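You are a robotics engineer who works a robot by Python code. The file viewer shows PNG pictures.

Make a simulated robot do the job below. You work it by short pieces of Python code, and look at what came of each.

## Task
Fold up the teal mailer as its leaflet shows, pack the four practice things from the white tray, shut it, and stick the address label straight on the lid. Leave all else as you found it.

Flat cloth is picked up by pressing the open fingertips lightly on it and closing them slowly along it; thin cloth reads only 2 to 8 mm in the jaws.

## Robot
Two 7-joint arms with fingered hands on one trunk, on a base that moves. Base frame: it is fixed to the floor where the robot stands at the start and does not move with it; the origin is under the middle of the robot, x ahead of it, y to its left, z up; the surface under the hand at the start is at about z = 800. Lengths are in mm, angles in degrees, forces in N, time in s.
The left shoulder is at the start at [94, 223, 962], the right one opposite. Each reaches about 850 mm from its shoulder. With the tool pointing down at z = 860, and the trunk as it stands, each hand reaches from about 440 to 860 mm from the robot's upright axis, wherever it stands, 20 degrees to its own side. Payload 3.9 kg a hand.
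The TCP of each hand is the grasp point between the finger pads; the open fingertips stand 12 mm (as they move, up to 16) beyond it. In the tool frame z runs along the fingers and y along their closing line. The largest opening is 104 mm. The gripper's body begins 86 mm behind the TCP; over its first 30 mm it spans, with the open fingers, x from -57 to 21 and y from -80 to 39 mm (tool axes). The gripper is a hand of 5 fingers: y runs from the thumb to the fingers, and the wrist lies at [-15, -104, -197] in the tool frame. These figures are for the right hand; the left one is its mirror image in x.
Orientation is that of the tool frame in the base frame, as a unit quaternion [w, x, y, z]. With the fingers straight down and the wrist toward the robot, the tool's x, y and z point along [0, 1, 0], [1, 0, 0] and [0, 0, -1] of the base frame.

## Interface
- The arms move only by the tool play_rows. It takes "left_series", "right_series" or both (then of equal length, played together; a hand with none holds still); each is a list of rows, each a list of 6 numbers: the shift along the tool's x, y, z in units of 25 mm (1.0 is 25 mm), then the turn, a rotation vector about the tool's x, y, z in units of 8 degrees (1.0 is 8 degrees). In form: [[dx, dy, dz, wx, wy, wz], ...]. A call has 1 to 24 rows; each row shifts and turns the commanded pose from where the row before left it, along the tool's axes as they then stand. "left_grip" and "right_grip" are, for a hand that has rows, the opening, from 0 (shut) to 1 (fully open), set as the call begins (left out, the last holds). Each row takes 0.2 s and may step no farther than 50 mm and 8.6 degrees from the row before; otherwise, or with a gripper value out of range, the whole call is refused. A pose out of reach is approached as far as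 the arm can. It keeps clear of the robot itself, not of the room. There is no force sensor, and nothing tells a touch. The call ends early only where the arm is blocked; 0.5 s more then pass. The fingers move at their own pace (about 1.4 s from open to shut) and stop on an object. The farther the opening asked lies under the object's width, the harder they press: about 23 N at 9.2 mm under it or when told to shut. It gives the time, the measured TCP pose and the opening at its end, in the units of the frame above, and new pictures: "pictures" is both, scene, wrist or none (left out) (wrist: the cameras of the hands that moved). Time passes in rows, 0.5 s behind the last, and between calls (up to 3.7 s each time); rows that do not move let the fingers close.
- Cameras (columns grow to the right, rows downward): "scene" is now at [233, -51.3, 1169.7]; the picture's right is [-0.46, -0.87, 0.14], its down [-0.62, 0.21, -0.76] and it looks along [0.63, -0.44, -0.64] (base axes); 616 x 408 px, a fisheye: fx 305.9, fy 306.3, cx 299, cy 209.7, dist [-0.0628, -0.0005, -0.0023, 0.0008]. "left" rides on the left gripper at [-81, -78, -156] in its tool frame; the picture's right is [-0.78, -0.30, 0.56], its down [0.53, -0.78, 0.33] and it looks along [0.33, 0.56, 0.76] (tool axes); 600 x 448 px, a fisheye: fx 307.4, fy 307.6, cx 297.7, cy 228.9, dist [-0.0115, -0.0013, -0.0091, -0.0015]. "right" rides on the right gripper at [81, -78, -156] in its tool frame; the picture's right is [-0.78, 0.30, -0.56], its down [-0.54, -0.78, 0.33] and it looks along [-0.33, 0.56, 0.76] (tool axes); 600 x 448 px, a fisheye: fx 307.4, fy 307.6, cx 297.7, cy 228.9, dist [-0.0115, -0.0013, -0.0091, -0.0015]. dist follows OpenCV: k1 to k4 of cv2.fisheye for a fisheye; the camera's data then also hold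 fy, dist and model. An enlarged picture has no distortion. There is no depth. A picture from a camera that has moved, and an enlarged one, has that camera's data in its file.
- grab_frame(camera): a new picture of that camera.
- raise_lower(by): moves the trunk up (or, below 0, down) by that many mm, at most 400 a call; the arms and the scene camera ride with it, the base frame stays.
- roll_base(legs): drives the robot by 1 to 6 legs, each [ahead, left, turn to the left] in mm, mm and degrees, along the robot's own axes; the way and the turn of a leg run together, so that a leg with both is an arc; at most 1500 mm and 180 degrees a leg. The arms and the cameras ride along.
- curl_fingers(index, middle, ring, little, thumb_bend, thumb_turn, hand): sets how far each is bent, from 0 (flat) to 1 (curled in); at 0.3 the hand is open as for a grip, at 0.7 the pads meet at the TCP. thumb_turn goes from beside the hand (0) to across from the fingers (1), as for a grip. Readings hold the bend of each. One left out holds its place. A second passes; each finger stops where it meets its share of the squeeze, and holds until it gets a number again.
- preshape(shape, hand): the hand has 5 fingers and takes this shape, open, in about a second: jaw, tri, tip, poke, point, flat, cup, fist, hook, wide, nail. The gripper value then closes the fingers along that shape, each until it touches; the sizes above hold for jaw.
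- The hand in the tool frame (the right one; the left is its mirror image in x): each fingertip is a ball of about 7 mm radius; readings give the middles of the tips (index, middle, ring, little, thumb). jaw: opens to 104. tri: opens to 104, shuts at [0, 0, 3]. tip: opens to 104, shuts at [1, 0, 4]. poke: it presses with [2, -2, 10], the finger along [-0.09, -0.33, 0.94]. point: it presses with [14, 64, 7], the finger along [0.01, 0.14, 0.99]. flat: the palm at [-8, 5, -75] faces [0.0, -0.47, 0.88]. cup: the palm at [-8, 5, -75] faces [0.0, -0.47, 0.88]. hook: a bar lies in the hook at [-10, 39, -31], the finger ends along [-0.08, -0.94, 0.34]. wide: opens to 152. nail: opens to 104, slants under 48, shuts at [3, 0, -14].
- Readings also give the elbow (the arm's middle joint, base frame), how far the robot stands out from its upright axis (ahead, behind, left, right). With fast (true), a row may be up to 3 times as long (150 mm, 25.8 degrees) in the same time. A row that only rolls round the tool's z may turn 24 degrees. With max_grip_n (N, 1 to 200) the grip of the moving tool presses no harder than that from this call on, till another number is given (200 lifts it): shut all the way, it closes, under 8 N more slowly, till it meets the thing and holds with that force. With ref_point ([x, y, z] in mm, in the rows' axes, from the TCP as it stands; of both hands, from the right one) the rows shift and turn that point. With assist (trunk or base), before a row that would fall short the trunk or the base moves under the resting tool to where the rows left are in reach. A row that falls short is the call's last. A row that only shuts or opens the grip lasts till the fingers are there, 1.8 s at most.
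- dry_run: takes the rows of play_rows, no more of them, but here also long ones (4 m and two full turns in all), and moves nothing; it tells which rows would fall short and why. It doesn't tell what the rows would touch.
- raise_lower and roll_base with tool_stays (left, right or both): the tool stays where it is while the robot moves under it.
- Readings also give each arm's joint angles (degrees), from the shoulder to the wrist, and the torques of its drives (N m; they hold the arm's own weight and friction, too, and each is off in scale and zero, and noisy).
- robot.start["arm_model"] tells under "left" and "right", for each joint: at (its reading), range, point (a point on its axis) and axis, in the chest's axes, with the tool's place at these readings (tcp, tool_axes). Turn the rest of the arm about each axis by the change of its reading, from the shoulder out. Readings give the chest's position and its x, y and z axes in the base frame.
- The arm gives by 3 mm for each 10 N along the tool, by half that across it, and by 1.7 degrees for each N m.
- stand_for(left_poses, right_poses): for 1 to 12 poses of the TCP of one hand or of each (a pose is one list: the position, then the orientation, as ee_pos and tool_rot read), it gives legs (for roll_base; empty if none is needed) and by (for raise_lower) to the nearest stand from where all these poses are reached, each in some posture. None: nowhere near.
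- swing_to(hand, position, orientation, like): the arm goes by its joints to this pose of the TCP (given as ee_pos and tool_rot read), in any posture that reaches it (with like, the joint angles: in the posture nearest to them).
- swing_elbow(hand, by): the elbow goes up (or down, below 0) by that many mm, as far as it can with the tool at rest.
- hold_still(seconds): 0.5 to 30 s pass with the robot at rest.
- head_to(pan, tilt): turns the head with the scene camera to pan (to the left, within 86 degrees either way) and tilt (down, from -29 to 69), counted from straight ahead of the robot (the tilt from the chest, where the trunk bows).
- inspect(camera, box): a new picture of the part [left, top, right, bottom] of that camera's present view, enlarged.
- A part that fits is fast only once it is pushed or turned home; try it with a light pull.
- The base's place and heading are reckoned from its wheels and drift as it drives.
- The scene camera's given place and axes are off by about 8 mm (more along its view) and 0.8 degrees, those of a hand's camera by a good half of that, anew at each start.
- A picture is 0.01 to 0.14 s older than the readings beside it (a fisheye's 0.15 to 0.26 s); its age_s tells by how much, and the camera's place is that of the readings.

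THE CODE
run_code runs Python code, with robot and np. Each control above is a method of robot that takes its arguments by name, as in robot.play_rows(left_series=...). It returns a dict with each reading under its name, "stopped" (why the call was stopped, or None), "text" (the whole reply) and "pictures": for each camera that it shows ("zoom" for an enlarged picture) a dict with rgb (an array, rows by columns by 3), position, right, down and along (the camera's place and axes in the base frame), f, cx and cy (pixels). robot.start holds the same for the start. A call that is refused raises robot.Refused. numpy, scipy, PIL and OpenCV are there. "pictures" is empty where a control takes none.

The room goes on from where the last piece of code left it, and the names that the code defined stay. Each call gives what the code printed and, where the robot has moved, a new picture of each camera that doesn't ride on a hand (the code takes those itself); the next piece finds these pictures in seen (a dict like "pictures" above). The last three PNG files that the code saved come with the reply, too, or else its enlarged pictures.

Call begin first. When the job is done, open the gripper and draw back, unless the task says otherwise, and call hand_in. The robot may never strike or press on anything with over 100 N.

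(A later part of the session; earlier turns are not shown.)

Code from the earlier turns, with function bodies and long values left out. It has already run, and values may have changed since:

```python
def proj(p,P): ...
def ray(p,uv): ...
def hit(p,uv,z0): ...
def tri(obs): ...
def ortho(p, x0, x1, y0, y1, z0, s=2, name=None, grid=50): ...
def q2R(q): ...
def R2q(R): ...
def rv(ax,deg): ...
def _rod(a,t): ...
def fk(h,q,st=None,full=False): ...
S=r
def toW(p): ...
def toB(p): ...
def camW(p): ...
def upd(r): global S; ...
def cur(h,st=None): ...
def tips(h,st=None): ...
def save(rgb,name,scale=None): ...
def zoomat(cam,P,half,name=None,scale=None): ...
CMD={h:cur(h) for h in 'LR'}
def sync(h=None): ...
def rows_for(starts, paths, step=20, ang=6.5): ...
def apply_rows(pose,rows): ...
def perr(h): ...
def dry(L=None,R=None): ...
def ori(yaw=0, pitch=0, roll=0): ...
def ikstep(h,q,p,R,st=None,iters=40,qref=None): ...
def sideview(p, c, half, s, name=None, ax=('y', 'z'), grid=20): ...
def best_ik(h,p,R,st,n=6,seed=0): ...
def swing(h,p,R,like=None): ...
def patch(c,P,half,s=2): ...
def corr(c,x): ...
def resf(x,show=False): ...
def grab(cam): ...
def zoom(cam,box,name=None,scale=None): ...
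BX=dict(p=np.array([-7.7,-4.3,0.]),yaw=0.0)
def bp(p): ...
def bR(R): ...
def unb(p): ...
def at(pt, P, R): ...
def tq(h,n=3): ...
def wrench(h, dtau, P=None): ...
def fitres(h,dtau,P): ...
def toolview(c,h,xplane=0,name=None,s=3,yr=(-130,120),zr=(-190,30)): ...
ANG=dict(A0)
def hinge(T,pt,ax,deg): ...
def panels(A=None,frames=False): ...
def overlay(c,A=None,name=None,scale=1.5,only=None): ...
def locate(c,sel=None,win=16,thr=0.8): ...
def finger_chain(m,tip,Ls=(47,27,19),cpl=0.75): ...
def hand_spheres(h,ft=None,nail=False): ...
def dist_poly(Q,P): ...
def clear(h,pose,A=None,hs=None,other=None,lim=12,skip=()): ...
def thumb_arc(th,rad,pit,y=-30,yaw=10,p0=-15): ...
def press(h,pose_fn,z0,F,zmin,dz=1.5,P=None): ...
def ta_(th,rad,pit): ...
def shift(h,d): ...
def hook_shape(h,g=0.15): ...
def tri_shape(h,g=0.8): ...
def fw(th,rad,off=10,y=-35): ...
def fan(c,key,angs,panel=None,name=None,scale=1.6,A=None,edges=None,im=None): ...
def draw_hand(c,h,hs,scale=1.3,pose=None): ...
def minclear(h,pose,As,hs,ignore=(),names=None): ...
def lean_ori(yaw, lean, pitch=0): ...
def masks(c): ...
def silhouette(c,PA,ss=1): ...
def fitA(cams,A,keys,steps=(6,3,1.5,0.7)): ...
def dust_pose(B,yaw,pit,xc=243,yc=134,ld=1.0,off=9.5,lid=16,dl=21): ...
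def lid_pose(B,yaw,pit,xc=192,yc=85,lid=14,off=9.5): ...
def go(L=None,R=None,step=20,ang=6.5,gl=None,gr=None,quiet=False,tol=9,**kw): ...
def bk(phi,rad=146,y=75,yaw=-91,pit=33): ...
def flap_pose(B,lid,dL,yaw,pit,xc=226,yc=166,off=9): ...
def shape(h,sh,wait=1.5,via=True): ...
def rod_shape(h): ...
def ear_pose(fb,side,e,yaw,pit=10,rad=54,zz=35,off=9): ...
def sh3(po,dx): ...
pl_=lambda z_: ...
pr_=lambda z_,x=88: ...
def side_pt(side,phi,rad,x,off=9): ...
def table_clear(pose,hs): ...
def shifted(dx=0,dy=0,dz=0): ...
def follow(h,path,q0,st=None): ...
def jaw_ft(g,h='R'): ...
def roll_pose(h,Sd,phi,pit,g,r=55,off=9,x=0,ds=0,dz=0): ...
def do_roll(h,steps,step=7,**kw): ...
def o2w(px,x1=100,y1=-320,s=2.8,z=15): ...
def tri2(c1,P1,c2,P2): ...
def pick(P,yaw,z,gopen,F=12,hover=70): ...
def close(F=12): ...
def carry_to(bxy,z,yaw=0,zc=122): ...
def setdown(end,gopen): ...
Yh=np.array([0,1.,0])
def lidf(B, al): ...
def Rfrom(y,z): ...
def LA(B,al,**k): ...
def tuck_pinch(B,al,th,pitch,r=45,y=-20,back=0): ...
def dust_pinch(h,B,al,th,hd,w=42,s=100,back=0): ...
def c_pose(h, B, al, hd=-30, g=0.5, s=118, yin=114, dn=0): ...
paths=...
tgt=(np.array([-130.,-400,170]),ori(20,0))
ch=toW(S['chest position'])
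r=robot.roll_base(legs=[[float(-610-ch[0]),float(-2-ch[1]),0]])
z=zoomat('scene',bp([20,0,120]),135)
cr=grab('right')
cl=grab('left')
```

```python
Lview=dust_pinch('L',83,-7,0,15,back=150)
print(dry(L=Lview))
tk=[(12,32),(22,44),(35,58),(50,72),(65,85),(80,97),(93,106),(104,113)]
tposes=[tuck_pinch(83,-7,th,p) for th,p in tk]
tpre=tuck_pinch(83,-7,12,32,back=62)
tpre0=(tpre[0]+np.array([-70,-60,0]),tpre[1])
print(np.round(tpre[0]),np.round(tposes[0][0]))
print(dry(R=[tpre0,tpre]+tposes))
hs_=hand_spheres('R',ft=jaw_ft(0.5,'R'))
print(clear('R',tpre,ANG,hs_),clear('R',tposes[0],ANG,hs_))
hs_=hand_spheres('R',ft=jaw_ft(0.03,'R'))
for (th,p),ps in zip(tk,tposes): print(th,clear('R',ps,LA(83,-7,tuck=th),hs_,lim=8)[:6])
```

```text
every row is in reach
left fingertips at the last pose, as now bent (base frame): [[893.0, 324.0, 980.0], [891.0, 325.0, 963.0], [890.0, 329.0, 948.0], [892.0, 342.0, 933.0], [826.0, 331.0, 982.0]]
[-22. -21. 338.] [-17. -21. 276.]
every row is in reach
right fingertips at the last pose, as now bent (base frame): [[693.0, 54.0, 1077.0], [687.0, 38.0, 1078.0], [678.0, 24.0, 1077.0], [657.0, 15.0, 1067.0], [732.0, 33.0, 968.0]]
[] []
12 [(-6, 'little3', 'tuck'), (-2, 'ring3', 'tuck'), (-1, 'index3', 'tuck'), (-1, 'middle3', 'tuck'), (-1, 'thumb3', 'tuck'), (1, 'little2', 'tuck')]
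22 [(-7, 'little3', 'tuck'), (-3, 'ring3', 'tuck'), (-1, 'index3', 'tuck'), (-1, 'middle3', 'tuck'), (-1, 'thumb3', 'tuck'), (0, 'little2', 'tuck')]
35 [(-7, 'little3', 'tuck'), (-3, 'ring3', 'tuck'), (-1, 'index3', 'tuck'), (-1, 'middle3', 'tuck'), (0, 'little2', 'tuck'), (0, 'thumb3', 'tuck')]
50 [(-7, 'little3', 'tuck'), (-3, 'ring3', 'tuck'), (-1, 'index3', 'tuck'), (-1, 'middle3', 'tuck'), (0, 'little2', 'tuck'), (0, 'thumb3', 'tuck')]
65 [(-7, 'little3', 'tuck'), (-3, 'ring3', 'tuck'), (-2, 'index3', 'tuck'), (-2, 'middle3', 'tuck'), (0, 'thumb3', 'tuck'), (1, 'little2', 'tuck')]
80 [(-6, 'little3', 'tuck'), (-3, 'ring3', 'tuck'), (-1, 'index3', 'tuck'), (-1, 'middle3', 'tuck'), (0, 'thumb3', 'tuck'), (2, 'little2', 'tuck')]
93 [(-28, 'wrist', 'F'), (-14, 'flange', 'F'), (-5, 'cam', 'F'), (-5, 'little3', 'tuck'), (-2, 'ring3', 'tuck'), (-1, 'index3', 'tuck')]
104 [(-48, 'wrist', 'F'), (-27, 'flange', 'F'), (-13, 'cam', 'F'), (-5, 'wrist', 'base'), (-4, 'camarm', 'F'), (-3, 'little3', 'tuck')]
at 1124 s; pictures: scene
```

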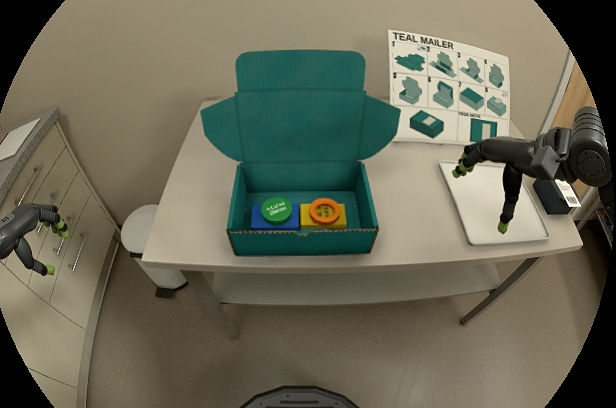

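```python
tk=[(12,32),(22,44),(35,58),(50,70),(65,80),(80,86),(90,89),(98,90)]
tposes=[tuck_pinch(83,-7,th,p) for th,p in tk]
hs_=hand_spheres('R',ft=jaw_ft(0.03,'R'))
for (th,p),ps in list(zip(tk,tposes))[-3:]: print(th,[c for c in clear('R',ps,LA(83,-7,tuck=th),hs_,lim=25) if c[2]!='tuck'][:4])
go(L=Lview,step=25,gl=0.45)
go(R=(np.array([-170.,-200,300]),ori(10,20)),step=25,gr=0.5)
go(R=[tpre0,tpre],step=20)
cl=grab('left'); cr=grab('right'); z=zoomat('scene',bp([20,0,160]),135)
overlay(cl,ANG,'o1.png',1.5); overlay(cr,ANG,'o2.png',1.5)
```

```text
80 []
90 []
98 [(23, 'wrist', 'F')]
L at [-24.1 302.  179.4] err [-0.2 -2.3  0.6] [0.2 0.2 0. ] q [ 52.  69. -46.  91. 149. -23.  20.] gap 47.7
R at [-170.  -200.6  298.9] err [-0.  -0.6 -1.1] [-0.3  0.2 -0.2] q [116.  63. -67. 130.  73. -84.  58.] gap 51.9
R at [-21.8 -22.1 336.4] err [ 0.4 -1.5 -1.5] [-0.4 -0.   0.2] q [116.  22. -79. 100.  42. -87.  74.] gap 51.9
at 1137 s; pictures: scene, o1.png, o2.png
```

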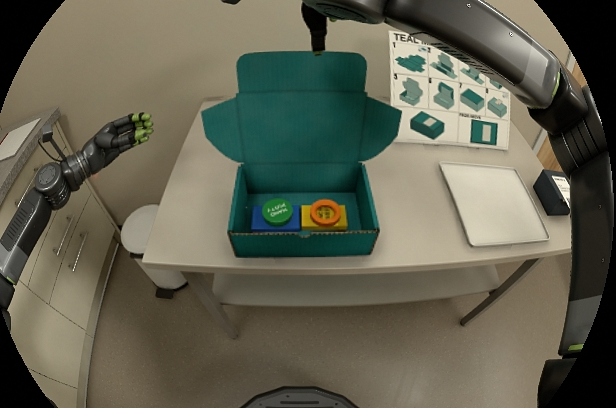

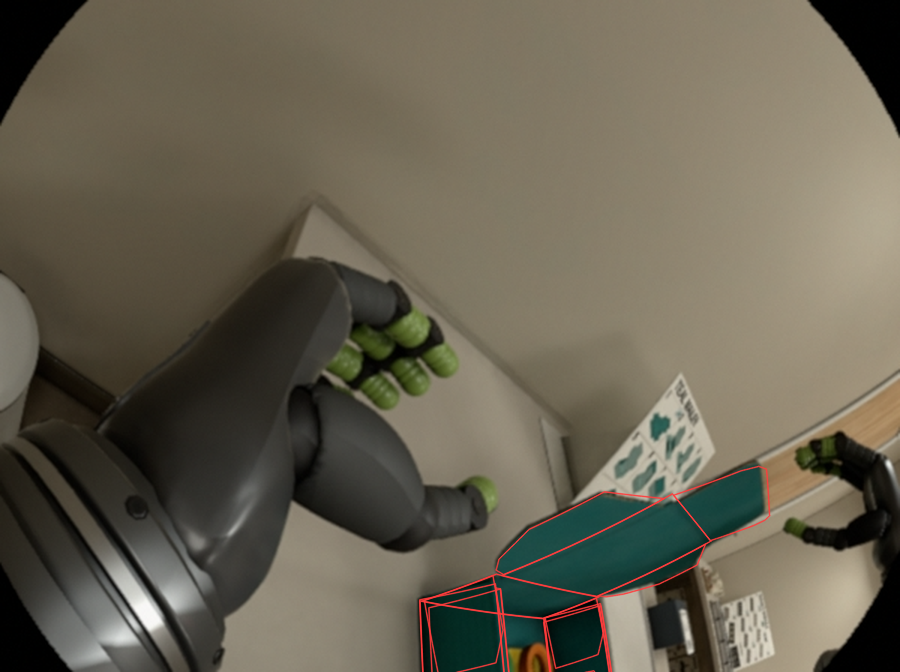

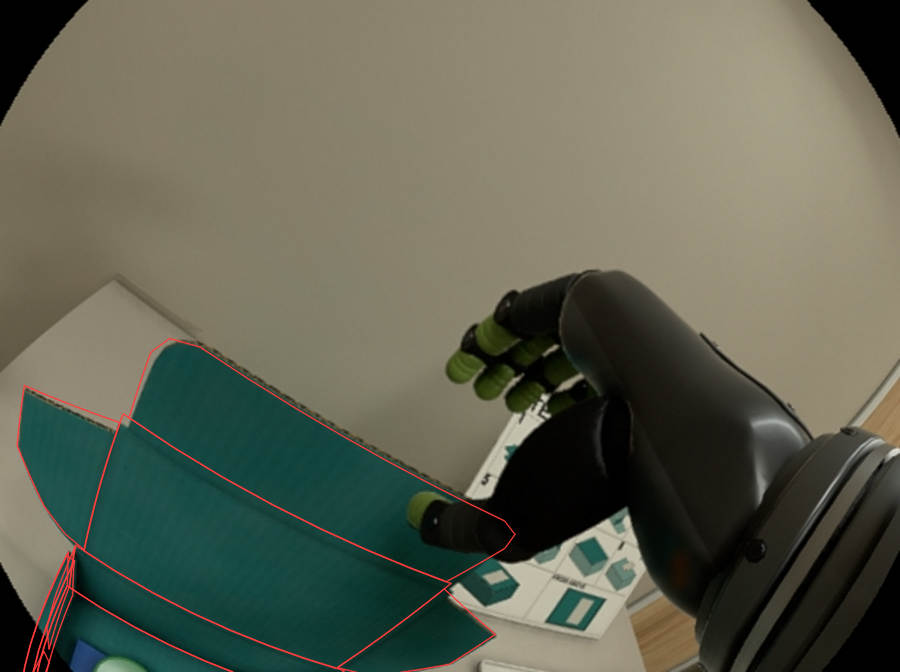

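```python
go(R=tposes[0],step=10)
go(R=tposes[0],gr=0.0,max_grip_n=200); upd(robot.hold_still(seconds=0.8))
print(S['right_finger_gap'],perr('R'))
go(R=tposes[1:4],step=5,ang=4)
print(S['right_finger_gap'],perr('R'))
cl=grab('left'); z=zoomat('scene',bp([20,0,160]),135)
A_=LA(83,-7,tuck=50)
overlay(cl,A_,'o1.png',1.6); overlay(z,A_,'o2.png',1.4)
```

```text
R at [-15.4 -22.1 277. ] err [ 1.4 -1.6  0.8] [-0.3  0.1  0.1] q [112.  24. -84. 104.  37. -85.  79.] gap 51.9
R at [-17.7 -23.  277.6] err [-1.  -2.4  1.4] [-0.2  0.2  0.1] q [112.  24. -84. 104.  37. -85.  79.] gap 4.1
1.1 (array([-1.2, -0.5, -0.8]), array([-0.3,  0.3,  0.3]))
R at [-44.7 -22.  263.2] err [ 0.  -1.   0.5] [-0.1  0.6 -0.1] q [ 104.   25. -102.  119.  -16.  -96.   99.] gap 1.1
1.1 (array([ 0. , -1. ,  0.5]), array([-0.1,  0.6, -0.1]))
at 1144 s; pictures: scene, o1.png, o2.png
```

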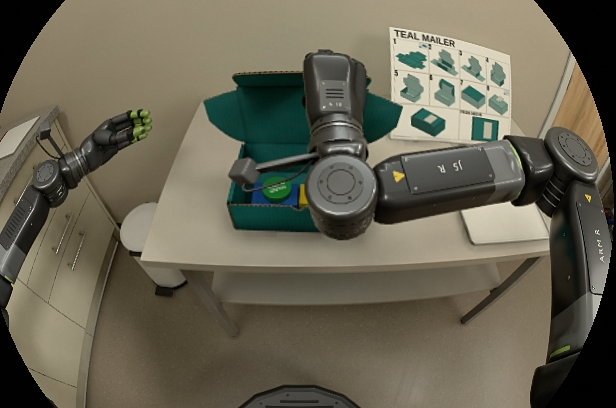

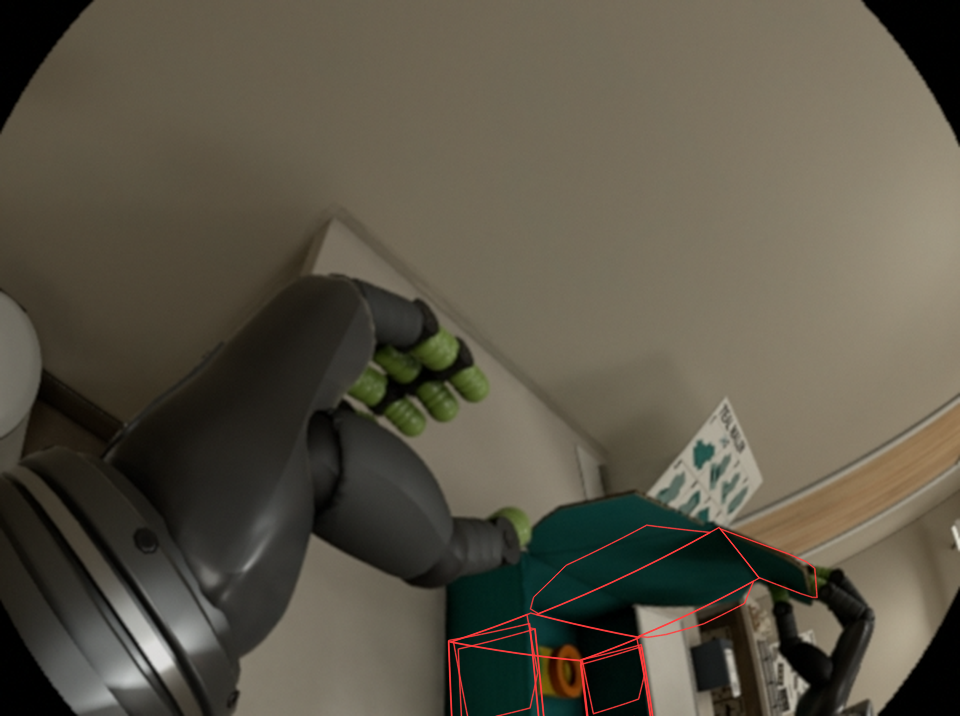

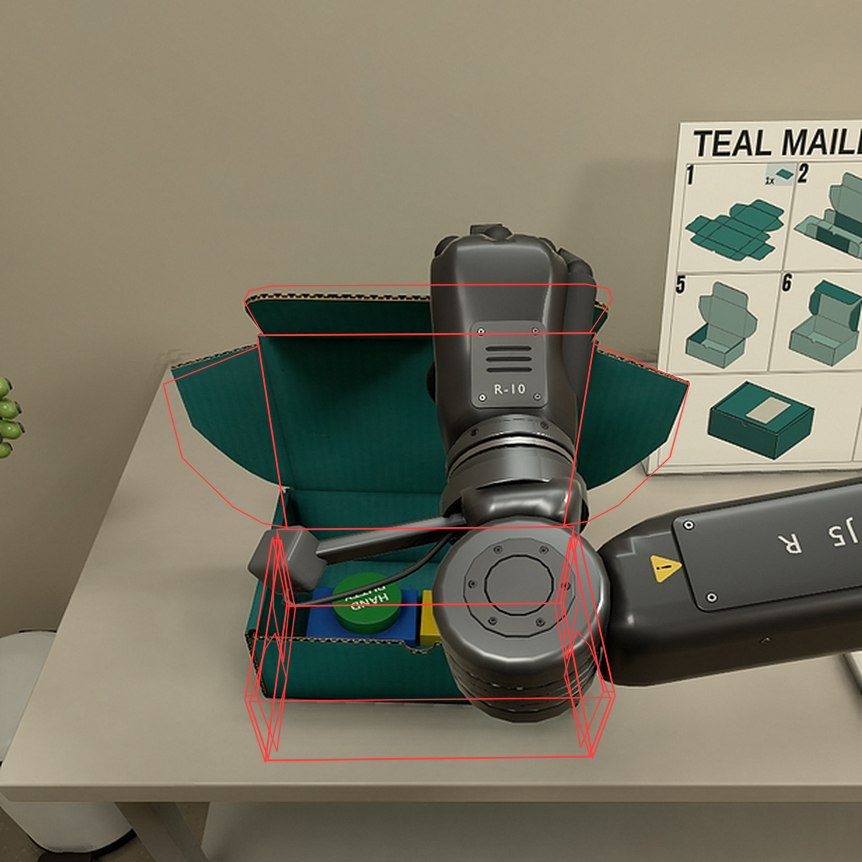

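```python
BX['p']=np.array([-66.,-2.2,0.])
A_=LA(88,14,tuck=35)
r=fitA([z,cl],A_,['x','y','yaw','lid','tuck'],steps=(8,4,2,1))
r=fitA([z,cl],r,['x','y','yaw','B','lid','tuck','dL','dR'],steps=(2,1))
overlay(cl,r,'o1.png',1.6); overlay(z,r,'o2.png',1.4)
```

```text
{'lid': 14, 'tuck': 37.2} [-61.5   1.8] -2.4 cost 9097
{'B': 88, 'lid': 14.0, 'tuck': 37.2, 'dL': 0, 'dR': 2} [-61.5   1.8] -2.4 cost 8994
at 1144 s; pictures: o1.png, o2.png
```

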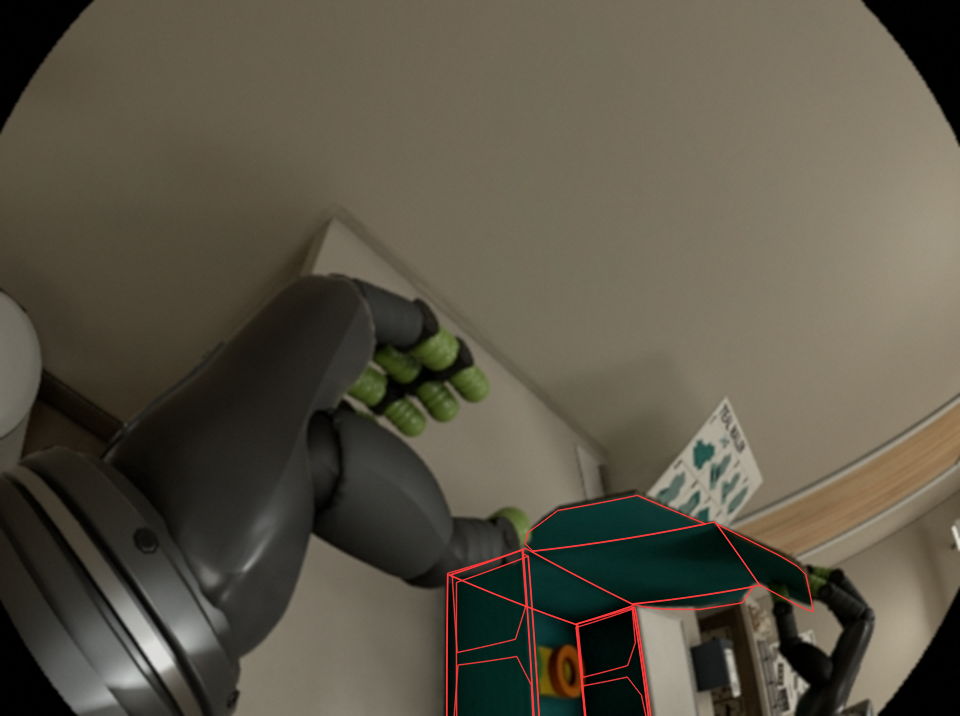

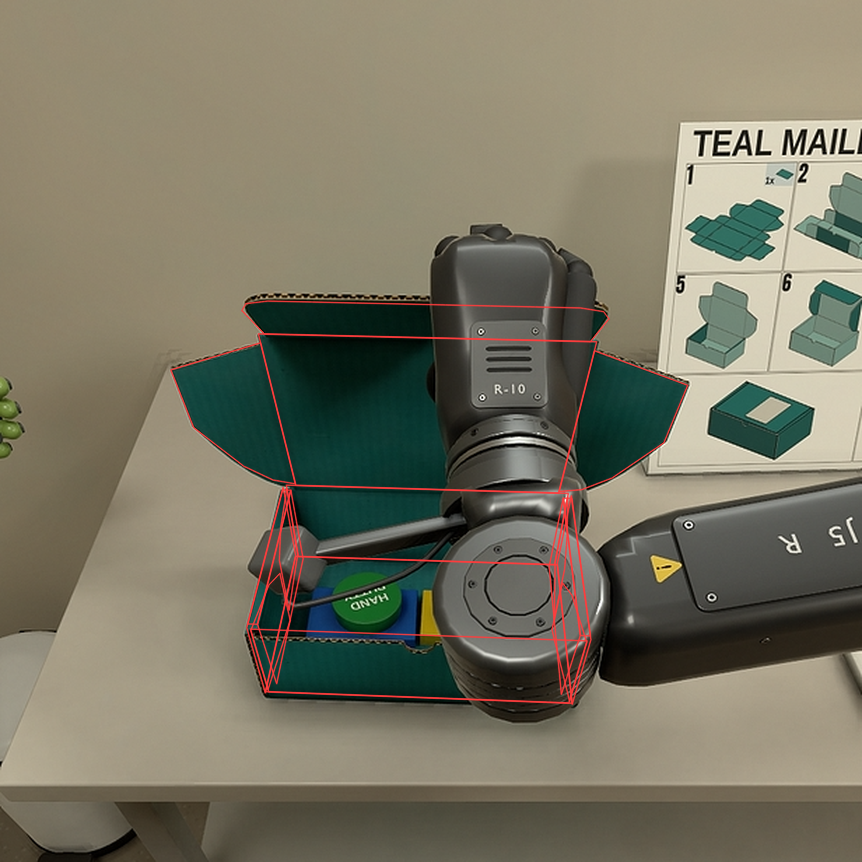

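```python
BX['p']=np.array([-63.5,1.5,0.]); BX['yaw']=-2.0
Acur=LA(88,12,tuck=37)
Rr=bR(ori(-90,-10))
w1=(np.array([-110.,270,165]),Rr); w2=(bp([-28,118,125]),Rr); w3=(bp([-28,116,56]),Rr)
print(dry(L=[w1,w2,w3]))
hs_=hand_spheres('L',ft=jaw_ft(0.36,'L'))
for w in (w1,w2,w3): print(clear('L',w,Acur,hs_,lim=20)[:5])
def hh(pl,hl,pr,hr):
    best=(1e9,)
    for a in hl:
        for b in hr:
            pa=pl[0]+pl[1]@np.asarray(a[1]); pb=pr[0]+pr[1]@np.asarray(b[1])
            d=np.linalg.norm(pa-pb)-a[2]-b[2]
            if d<best[0]: best=(round(float(d),1),a[0],b[0])
    return best
print(type(hs_),hs_[0] if isinstance(hs_,list) else [type(x) for x in hs_])
```

```text
every row is in reach
left fingertips at the last pose, as now bent (base frame): [[715.0, 157.0, 846.0], [731.0, 150.0, 846.0], [745.0, 143.0, 850.0], [757.0, 133.0, 862.0], [745.0, 210.0, 858.0]]
[]
[(8, 'palm', 'tuck'), (19, 'flange', 'tuck')]
[(13, 'index3', 'IL'), (13, 'middle3', 'IL'), (13, 'middle3', 'eFL'), (13, 'thumb3', 'SL'), (14, 'index3', 'eFL')]
<class 'tuple'> [<class 'numpy.ndarray'>, <class 'numpy.ndarray'>, <class 'numpy.ndarray'>]
at 1144 s; pictures: scene
```

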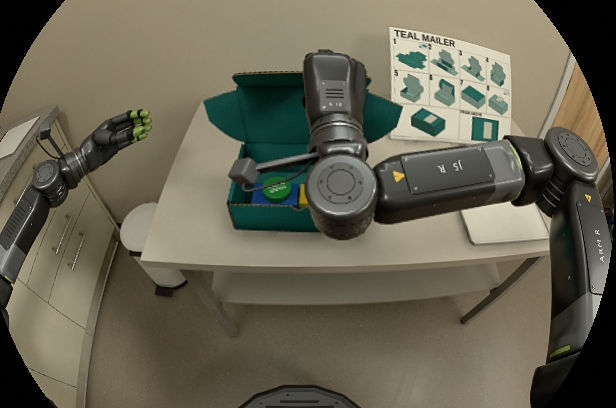

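```python
print([x.shape for x in hs_],[x[:2] for x in hs_])
def hh(pl,hl,pr,hr):
    def parts(hs):
        C=[x for x in hs if x.ndim==2][0]; r=[x for x in hs if x.ndim==1 and x.dtype.kind=='f'][0]; nm=[x for x in hs if x.dtype.kind in 'UO'][0]; return C,r,nm
    Ca,ra,na=parts(hl); Cb,rb,nb=parts(hr)
    A=pl[0]+Ca@pl[1].T; B=pr[0]+Cb@pr[1].T
    D=np.linalg.norm(A[:,None]-B[None],axis=2)-ra[:,None]-rb[None]
    i,j=np.unravel_index(D.argmin(),D.shape); return round(float(D[i,j]),1),str(na[i]),str(nb[j])
hr=hand_spheres('R')
w2=(bp([-36,118,112]),Rr); w3=(bp([-32,116,56]),Rr)
for w in (w1,w2,w3): print(hh(w,hs_,cur('R'),hr),clear('L',w,Acur,hs_,lim=20)[:2])
BXn=dict(p=np.array([-116.5,-2.2,0.]),yaw=1.0)
BXo=dict(p=BX['p'].copy(),yaw=BX['yaw'])
BX.update(BXn); w4=(bp([-32,116,56]),bR(ori(-90,-10)))
for th,p in tk[3:]: print(th,hh(w4,hs_,tuck_pinch(83,-7,th,p,r=48),hr))
BX.update(BXo)
```

```text
[(148, 3), (148,), (148,)] [array([[ -7. ,  28. , -82. ],
       [ -6.9,  30.2, -75.6]]), array([10. ,  9.8]), array(['index1', 'index1'], dtype='<U7')]
(164.9, 'index1', 'cam') []
(85.2, 'cam', 'cam') []
(75.8, 'cam', 'cam') [(13, 'index3', 'IL'), (13, 'middle3', 'IL')]
50 (51.9, 'cam', 'cam')
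65 (57.8, 'cam', 'cam')
80 (44.6, 'palm', 'cam')
90 (37.7, 'palm', 'cam')
98 (35.2, 'palm', 'cam')
at 1144 s; pictures: none, as the robot has not moved
```

```python
go(L=w1,step=25,gl=0.36)
go(L=w2,step=20)
go(L=w3,step=10)
go(L=w3,gl=0.0,max_grip_n=200); upd(robot.hold_still(seconds=0.8))
print(S['left_finger_gap'],perr('L'),S['right_finger_gap'])
BX.update(BXn)
go(L=(bp([-32,116,55]),bR(ori(-90,-10))),R=tuck_pinch(83,-7,50,70,r=48),step=5,ang=0.5)
cl=grab('left'); z=zoomat('scene',bp([20,0,160]),135); cr=grab('right')
A_=LA(83,-7,tuck=50)
overlay(cl,A_,'o1.png',1.5); overlay(z,A_,'o2.png',1.4); overlay(cr,A_,'o3.png',1.5)
```

```text
L at [-109.7  269.6  164.5] err [ 0.3 -0.4 -0.5] [0.1 0.1 0.2] q [  90.   47.  -54.   81.  103. -104.  -54.] gap 36.8
L at [-95.1 120.4 110.5] err [ 0.3 -0.3 -1.5] [0.1 0.1 0.2] q [ 87.  31. -61.  84.  96. -92. -41.] gap 36.8
L at [-92.1 116.8  54.4] err [-0.6 -1.8 -1.6] [0.1 0.1 0.2] q [ 82.  31. -62.  83.  92. -87. -44.] gap 36.8
L at [-91.9 117.   54. ] err [-0.5 -1.5 -2. ] [0.2 0.1 0.1] q [ 82.  31. -62.  83.  92. -87. -44.] gap 7.5
4.3 (array([-0.7, -1.3, -1.7]), array([ 0.2,  0.3, -0.3])) 0.3
L at [-149.2  111.8   54.9] err [ 1.4 -1.4 -0.1] [ 0.  -0.  -0.4] q [ 79.  38. -62. 100.  91. -84. -32.] gap 4.3
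R at [-46.7 -21.8 264.2] err [ 0.2 -0.8 -0.7] [-0.1  0.6  0.9] q [ 105.   25. -102.  120.  -15.  -96.   99.] gap 0.0
at 1159 s; pictures: scene, o1.png, o2.png, o3.png
```

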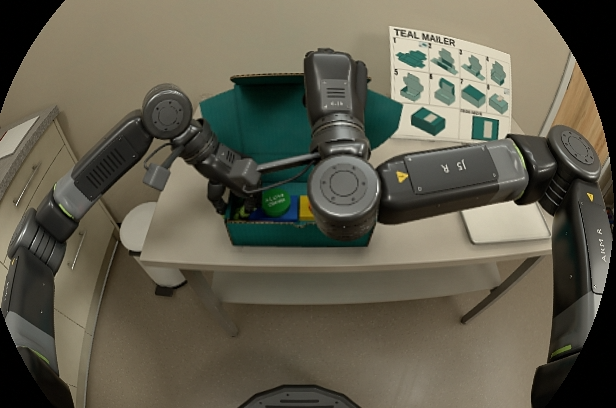

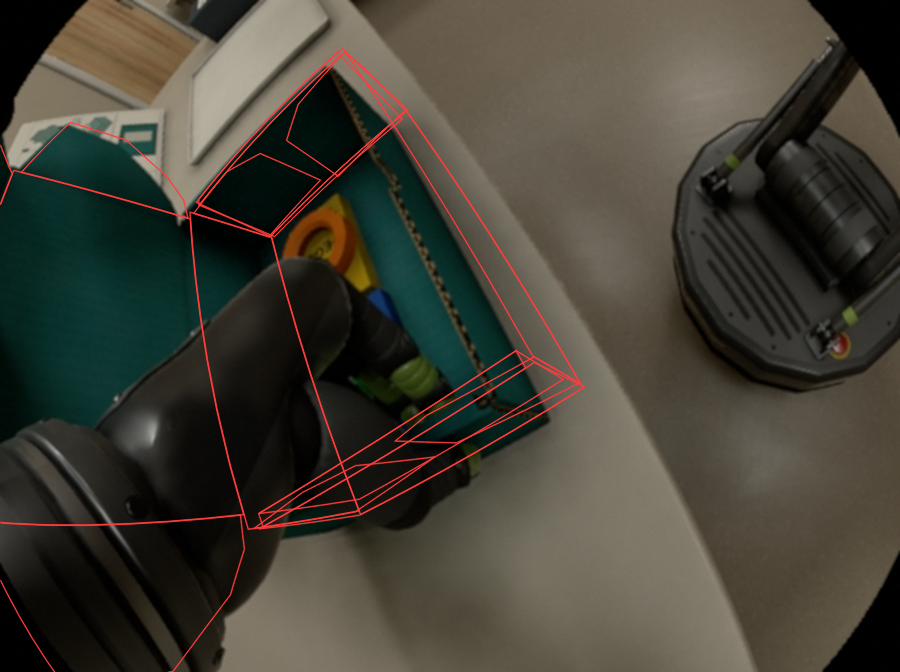

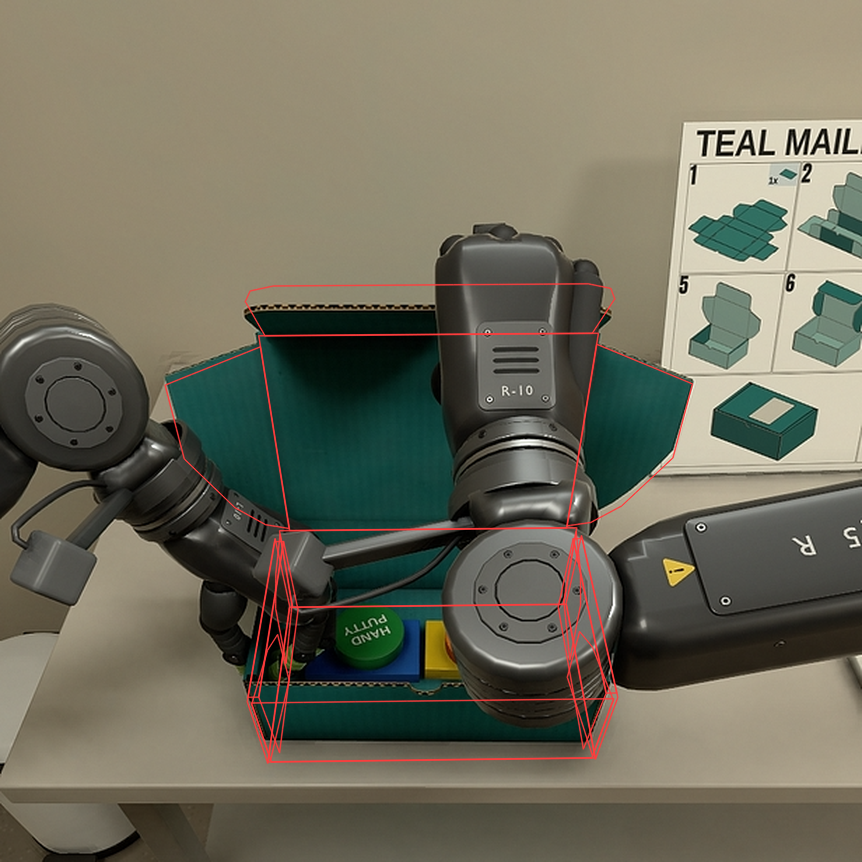

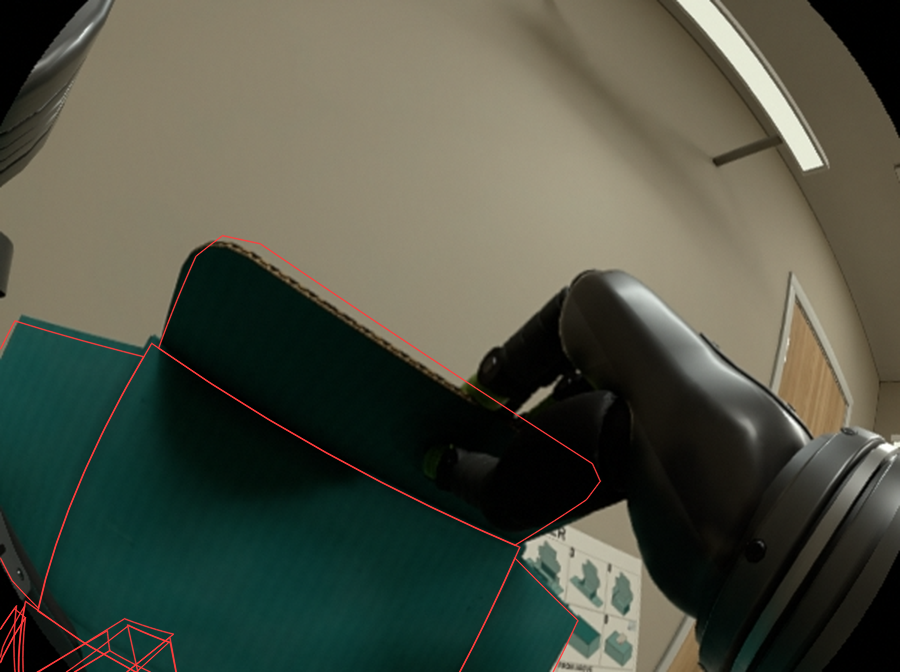

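```python
BX['p']=np.array([-102.,0,0.]); BX['yaw']=0
A_=LA(86,-3,tuck=55)
r=fitA([z,cl,cr],A_,['x','y','yaw','lid','tuck'],steps=(4,2,1))
r=fitA([z,cl,cr],r,['x','y','yaw','B','lid','tuck','dL','dR'],steps=(2,1))
overlay(cl,r,'o1.png',1.5); overlay(z,r,'o2.png',1.4); overlay(cr,r,'o3.png',1.5)
print([np.round(unb(t),1) for t in tips('L')],[np.round(unb(t),1) for t in tips('R')])
```

```text
{'lid': 3, 'tuck': 55.0} [-98.   1.] -0.4 cost 13184
{'B': 86, 'lid': 3.0, 'tuck': 55.0, 'dL': 1, 'dR': 5} [-98.   1.] -0.4 cost 13184
[array([-53.6, 106.8,  51.8]), array([-40.1, 106.5,  50.7]), array([-23.4, 106.4,  53.7]), array([ -8. , 106.1,  66.8]), array([-50.8, 125.7,  55.9])] [array([ 55.3, -16. , 263. ]), array([ 52.7, -30.8, 264.8]), array([ 53. , -48.9, 265. ]), array([ 43.6, -67. , 270.8]), array([ 49.8, -22.6, 250.2])]
at 1159 s; pictures: o1.png, o2.png, o3.png
```

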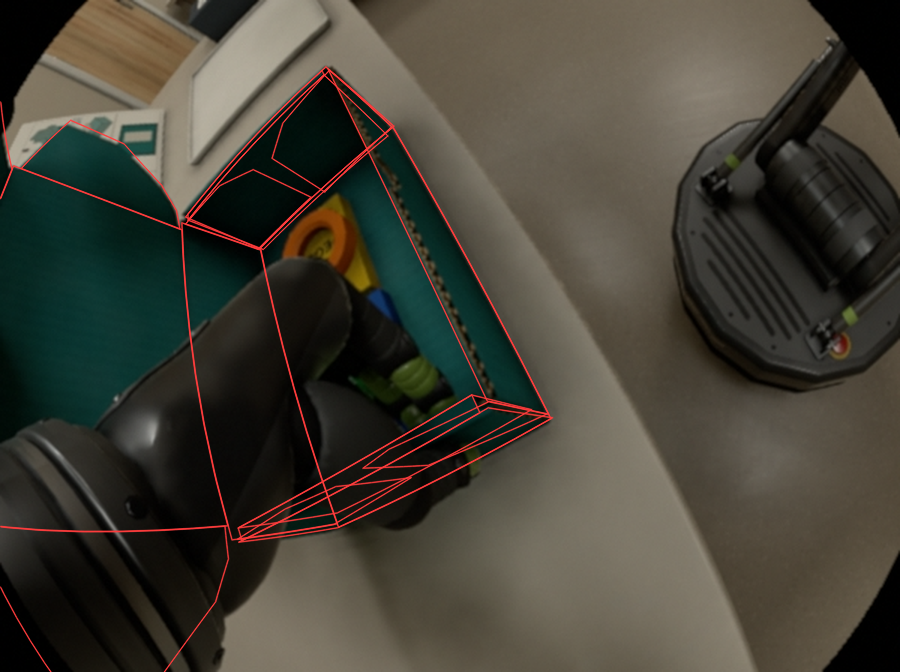

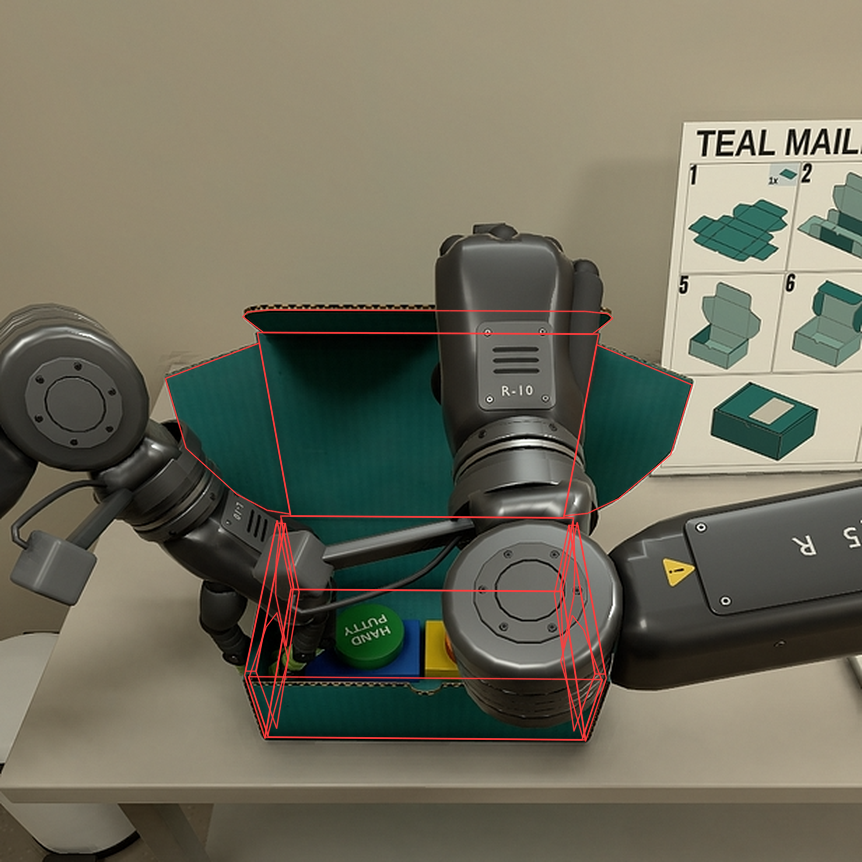

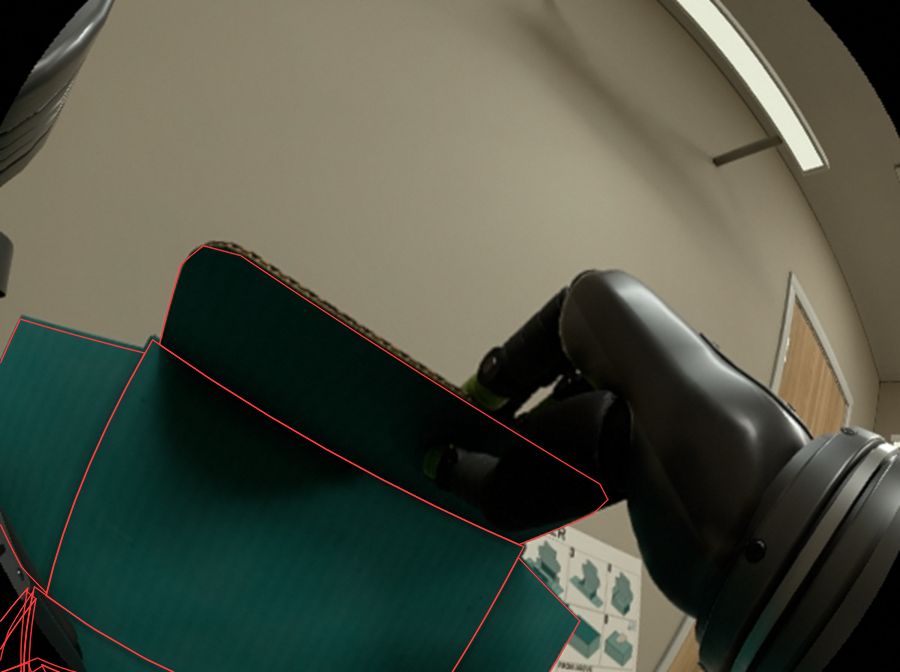

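```python
BX['p']=np.array([-99.,1,0.]); BX['yaw']=-0.4
tk2=[(58,72),(68,80),(80,86),(90,89),(97,90)]
tp2=[tuck_pinch(85,-4,th,p,r=43,y=-22) for th,p in tk2]
hl=hand_spheres('L'); hr=hand_spheres('R')
for (th,p),ps in zip(tk2,tp2): print(th,np.round(ps[0]),hh(cur('L'),hl,ps,hr),[c for c in clear('R',ps,LA(85,-4,tuck=th),hr,lim=25) if c[2]!='tuck'][:3])
print(dry(R=tp2))
go(R=tp2,step=4,ang=3)
cl=grab('left'); z=zoomat('scene',bp([20,0,160]),135); cr=grab('right')
A_=LA(85,-4,tuck=97)
r=fitA([z,cl,cr],A_,['lid','tuck'],steps=(4,2,1))
overlay(cl,r,'o1.png',1.5); overlay(z,r,'o2.png',1.4); overlay(cr,r,'o3.png',1.5)
print([np.round(unb(t),1) for t in tips('R')])
```

```text
58 [-42. -21. 256.] (47.3, 'cam', 'cam') []
68 [-46. -21. 249.] (46.2, 'palm', 'cam') []
80 [-50. -21. 240.] (32.2, 'palm', 'cam') []
90 [-51. -21. 233.] (25.0, 'palm', 'cam') []
97 [-51. -21. 228.] (22.2, 'palm', 'cam') []
every row is in reach
right fingertips at the last pose, as now bent (base frame): [[723.0, 42.0, 1028.0], [714.0, 29.0, 1028.0], [707.0, 13.0, 1028.0], [689.0, 2.0, 1030.0], [719.0, 37.0, 1014.0]]
R at [-50.5 -23.  228.2] err [ 0.3 -1.7  0.6] [-0.4 -0.1 -0.2] q [  89.   22. -106.  110.  -51. -100.  101.] gap 0.7
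{'lid': 3, 'tuck': 100.0} [-99.   1.] -0.4 cost 20613
[array([ 52.3, -19.5, 229.8]), array([ 49.6, -33.2, 229.2]), array([ 48.8, -52. , 229.4]), array([ 34.6, -66.2, 229. ]), array([ 50.4, -24.7, 217. ])]
at 1163 s; pictures: scene, o1.png, o2.png, o3.png
```

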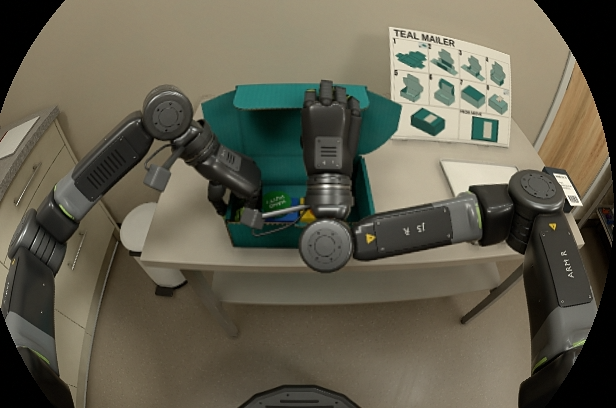

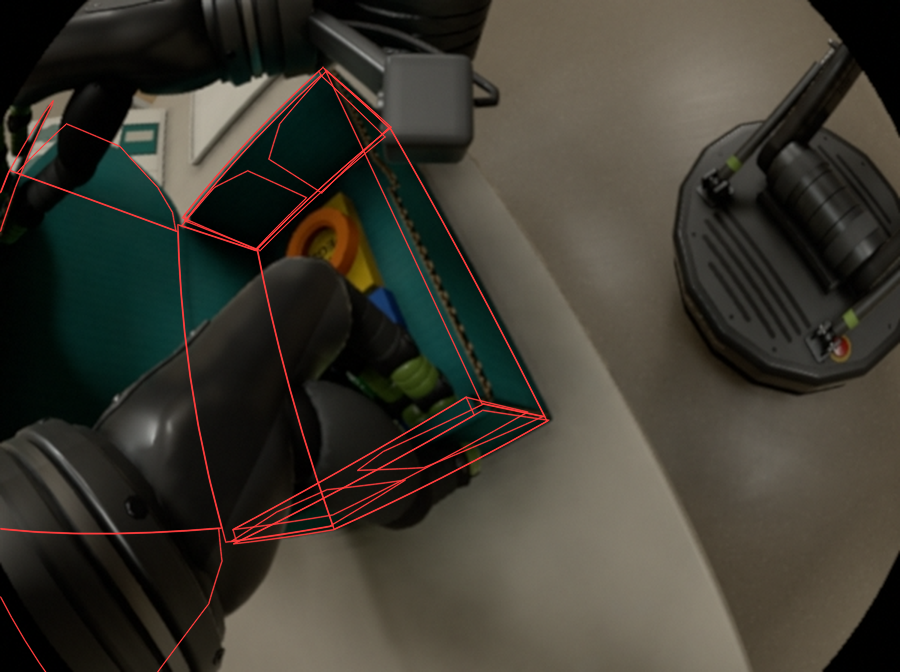

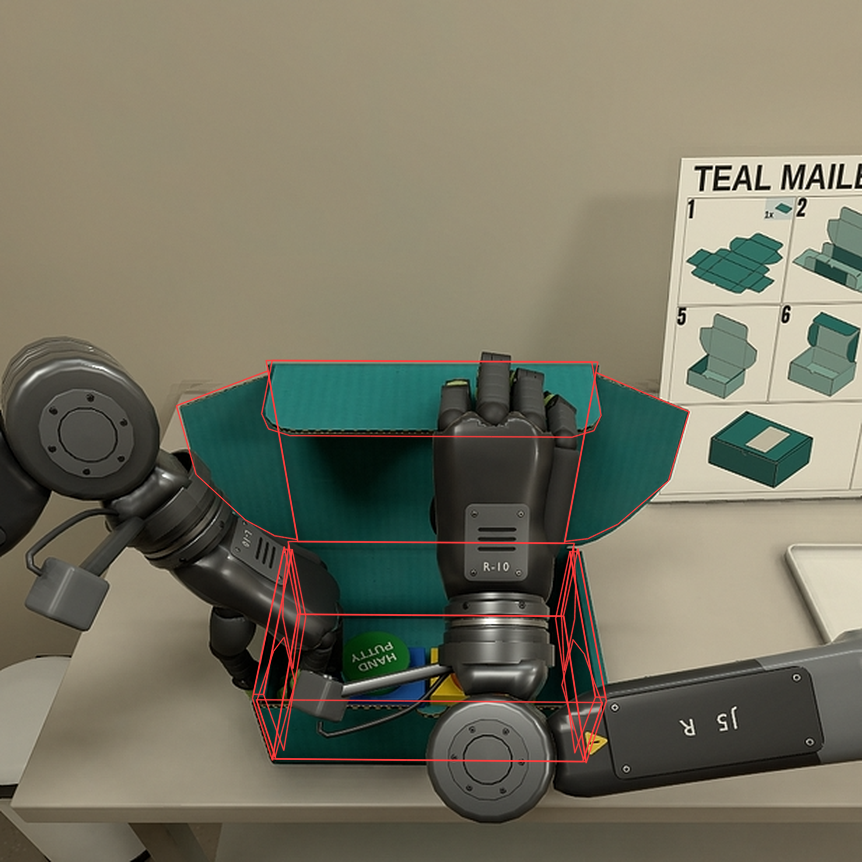

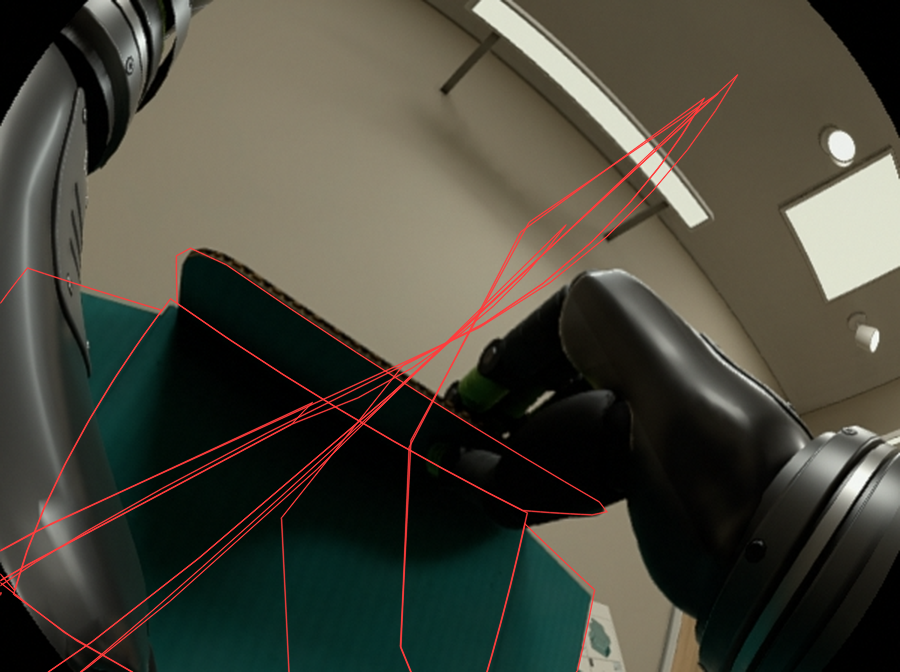

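```python
go(R=[tuck_pinch(85,-3,th,p,r=43,y=-22) for th,p in ((88,86),(76,78))],step=4,ang=3)
go(R=CMD['R'],gr=0.45); upd(robot.hold_still(seconds=0.8))
go(R=tuck_pinch(85,-3,72,70,r=43,y=-22,back=70),step=10)
p,R=CMD['R']
tgt=(np.array([-130.,-230,270]),ori(15,45))
print(dry(R=tgt))
go(R=tgt,step=20)
cl=grab('left'); z=zoomat('scene',bp([20,0,140]),135); cr=grab('right')
A_=LA(85,-3,tuck=68)
r=fitA([z,cl,cr],A_,['x','y','yaw','lid','tuck'],steps=(4,2,1))
overlay(z,r,'o2.png',1.4); overlay(cr,r,'o3.png',1.5)
```

```text
R at [-50.6 -22.5 242.9] err [ 0.9 -1.2 -0.3] [-0.4  0.1 -0. ] q [ 91.  24. -99. 117. -35. -97.  94.] gap 0.9
R at [-50.4 -22.9 243. ] err [ 1.1 -1.5 -0.2] [0. 0. 0.] q [ 91.  24. -98. 117. -36. -98.  94.] gap 47.0
R at [-115.5  -22.7  269.1] err [ 0.3 -1.8 -2.4] [-0.   0.3  0.1] q [  94.   23.  -91.  131.  -23. -108.   84.] gap 47.0
right hand would fall short: row 1 (row 1: joint 4 at its end (1 is at the shoulder); short by 95.0 mm and 13.0 degrees; another posture of the arm reaches the last pose; with assist the robot looks for a place from which the rows are in reach)
right fingertips at the last pose, as now bent (base frame): [[591.0, -124.0, 1088.0], [589.0, -141.0, 1088.0], [585.0, -156.0, 1091.0], [577.0, -172.0, 1101.0], [546.0, -125.0, 1045.0]]
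TROUBLE  ['right hand out of reach, approached as far as the arm can: row 6 (row 6: joint 4 at its end (1 is at the shoulder); short by 9.0 mm and 1.0 degrees)'] [('R', (array([  9. , 100.8,  -0.2]), array([  1.5, -12.3,  -7.5])))]
Traceback (most recent call last):
  File "code173", line 7, in <module>
    go(R=tgt,step=20)
    ~~^^^^^^^^^^^^^^^
  File "code66", line 20, in go
    print('TROUBLE',head,tail,[(h,perr(h)) for h in rows]); sync(list(rows)); raise RuntimeError('move ended early')
                                                                              ^^^^^^^^^^^^^^^^^^^^^^^^^^^^^^^^^^^^^^
RuntimeError: move ended early
at 1170 s; pictures: scene
```

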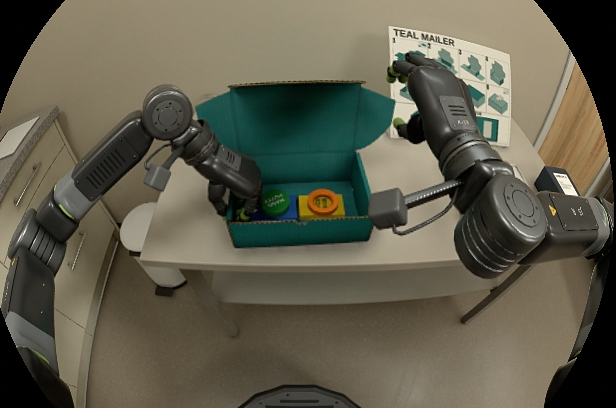

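```python
def sgo(L=None,R=None,**kw):
    d=dry(L=L,R=R)
    if not str(d).startswith('every row'):
        print('DRY:',str(d).split('\n')[0]); raise RuntimeError('dry run failed')
    return go(L=L,R=R,**kw)
cl=grab('left'); z=zoomat('scene',bp([20,0,140]),135); cr=grab('right')
A_=LA(85,2,tuck=68)
r=fitA([z,cl,cr],A_,['x','y','yaw','lid','tuck'],steps=(4,2,1))
overlay(z,r,'o2.png',1.4); overlay(cr,r,'o3.png',1.5)
Rview=dust_pinch('R',83,-7,0,15,back=150)
print(np.round(Rview[0]),np.round(cur('R')[0]))
mid=(np.array([-60.,-240,300]),ori(25,45,0))
print(dry(R=[mid,Rview]))
print(S['right_joint angles'])
```

```text
{'lid': 5, 'tuck': 66.0} [-96.   2.] 3.6 cost 13783
[  21. -296.  179.] [-121. -129.  270.]
every row is in reach
right fingertips at the last pose, as now bent (base frame): [[711.0, -254.0, 982.0], [709.0, -253.0, 965.0], [706.0, -257.0, 949.0], [700.0, -267.0, 933.0], [658.0, -221.0, 983.0]]
[97.4, 53.3, -82.4, 143.9, 1.0, -83.4, 85.1]
at 1170 s; pictures: scene, o2.png, o3.png
```

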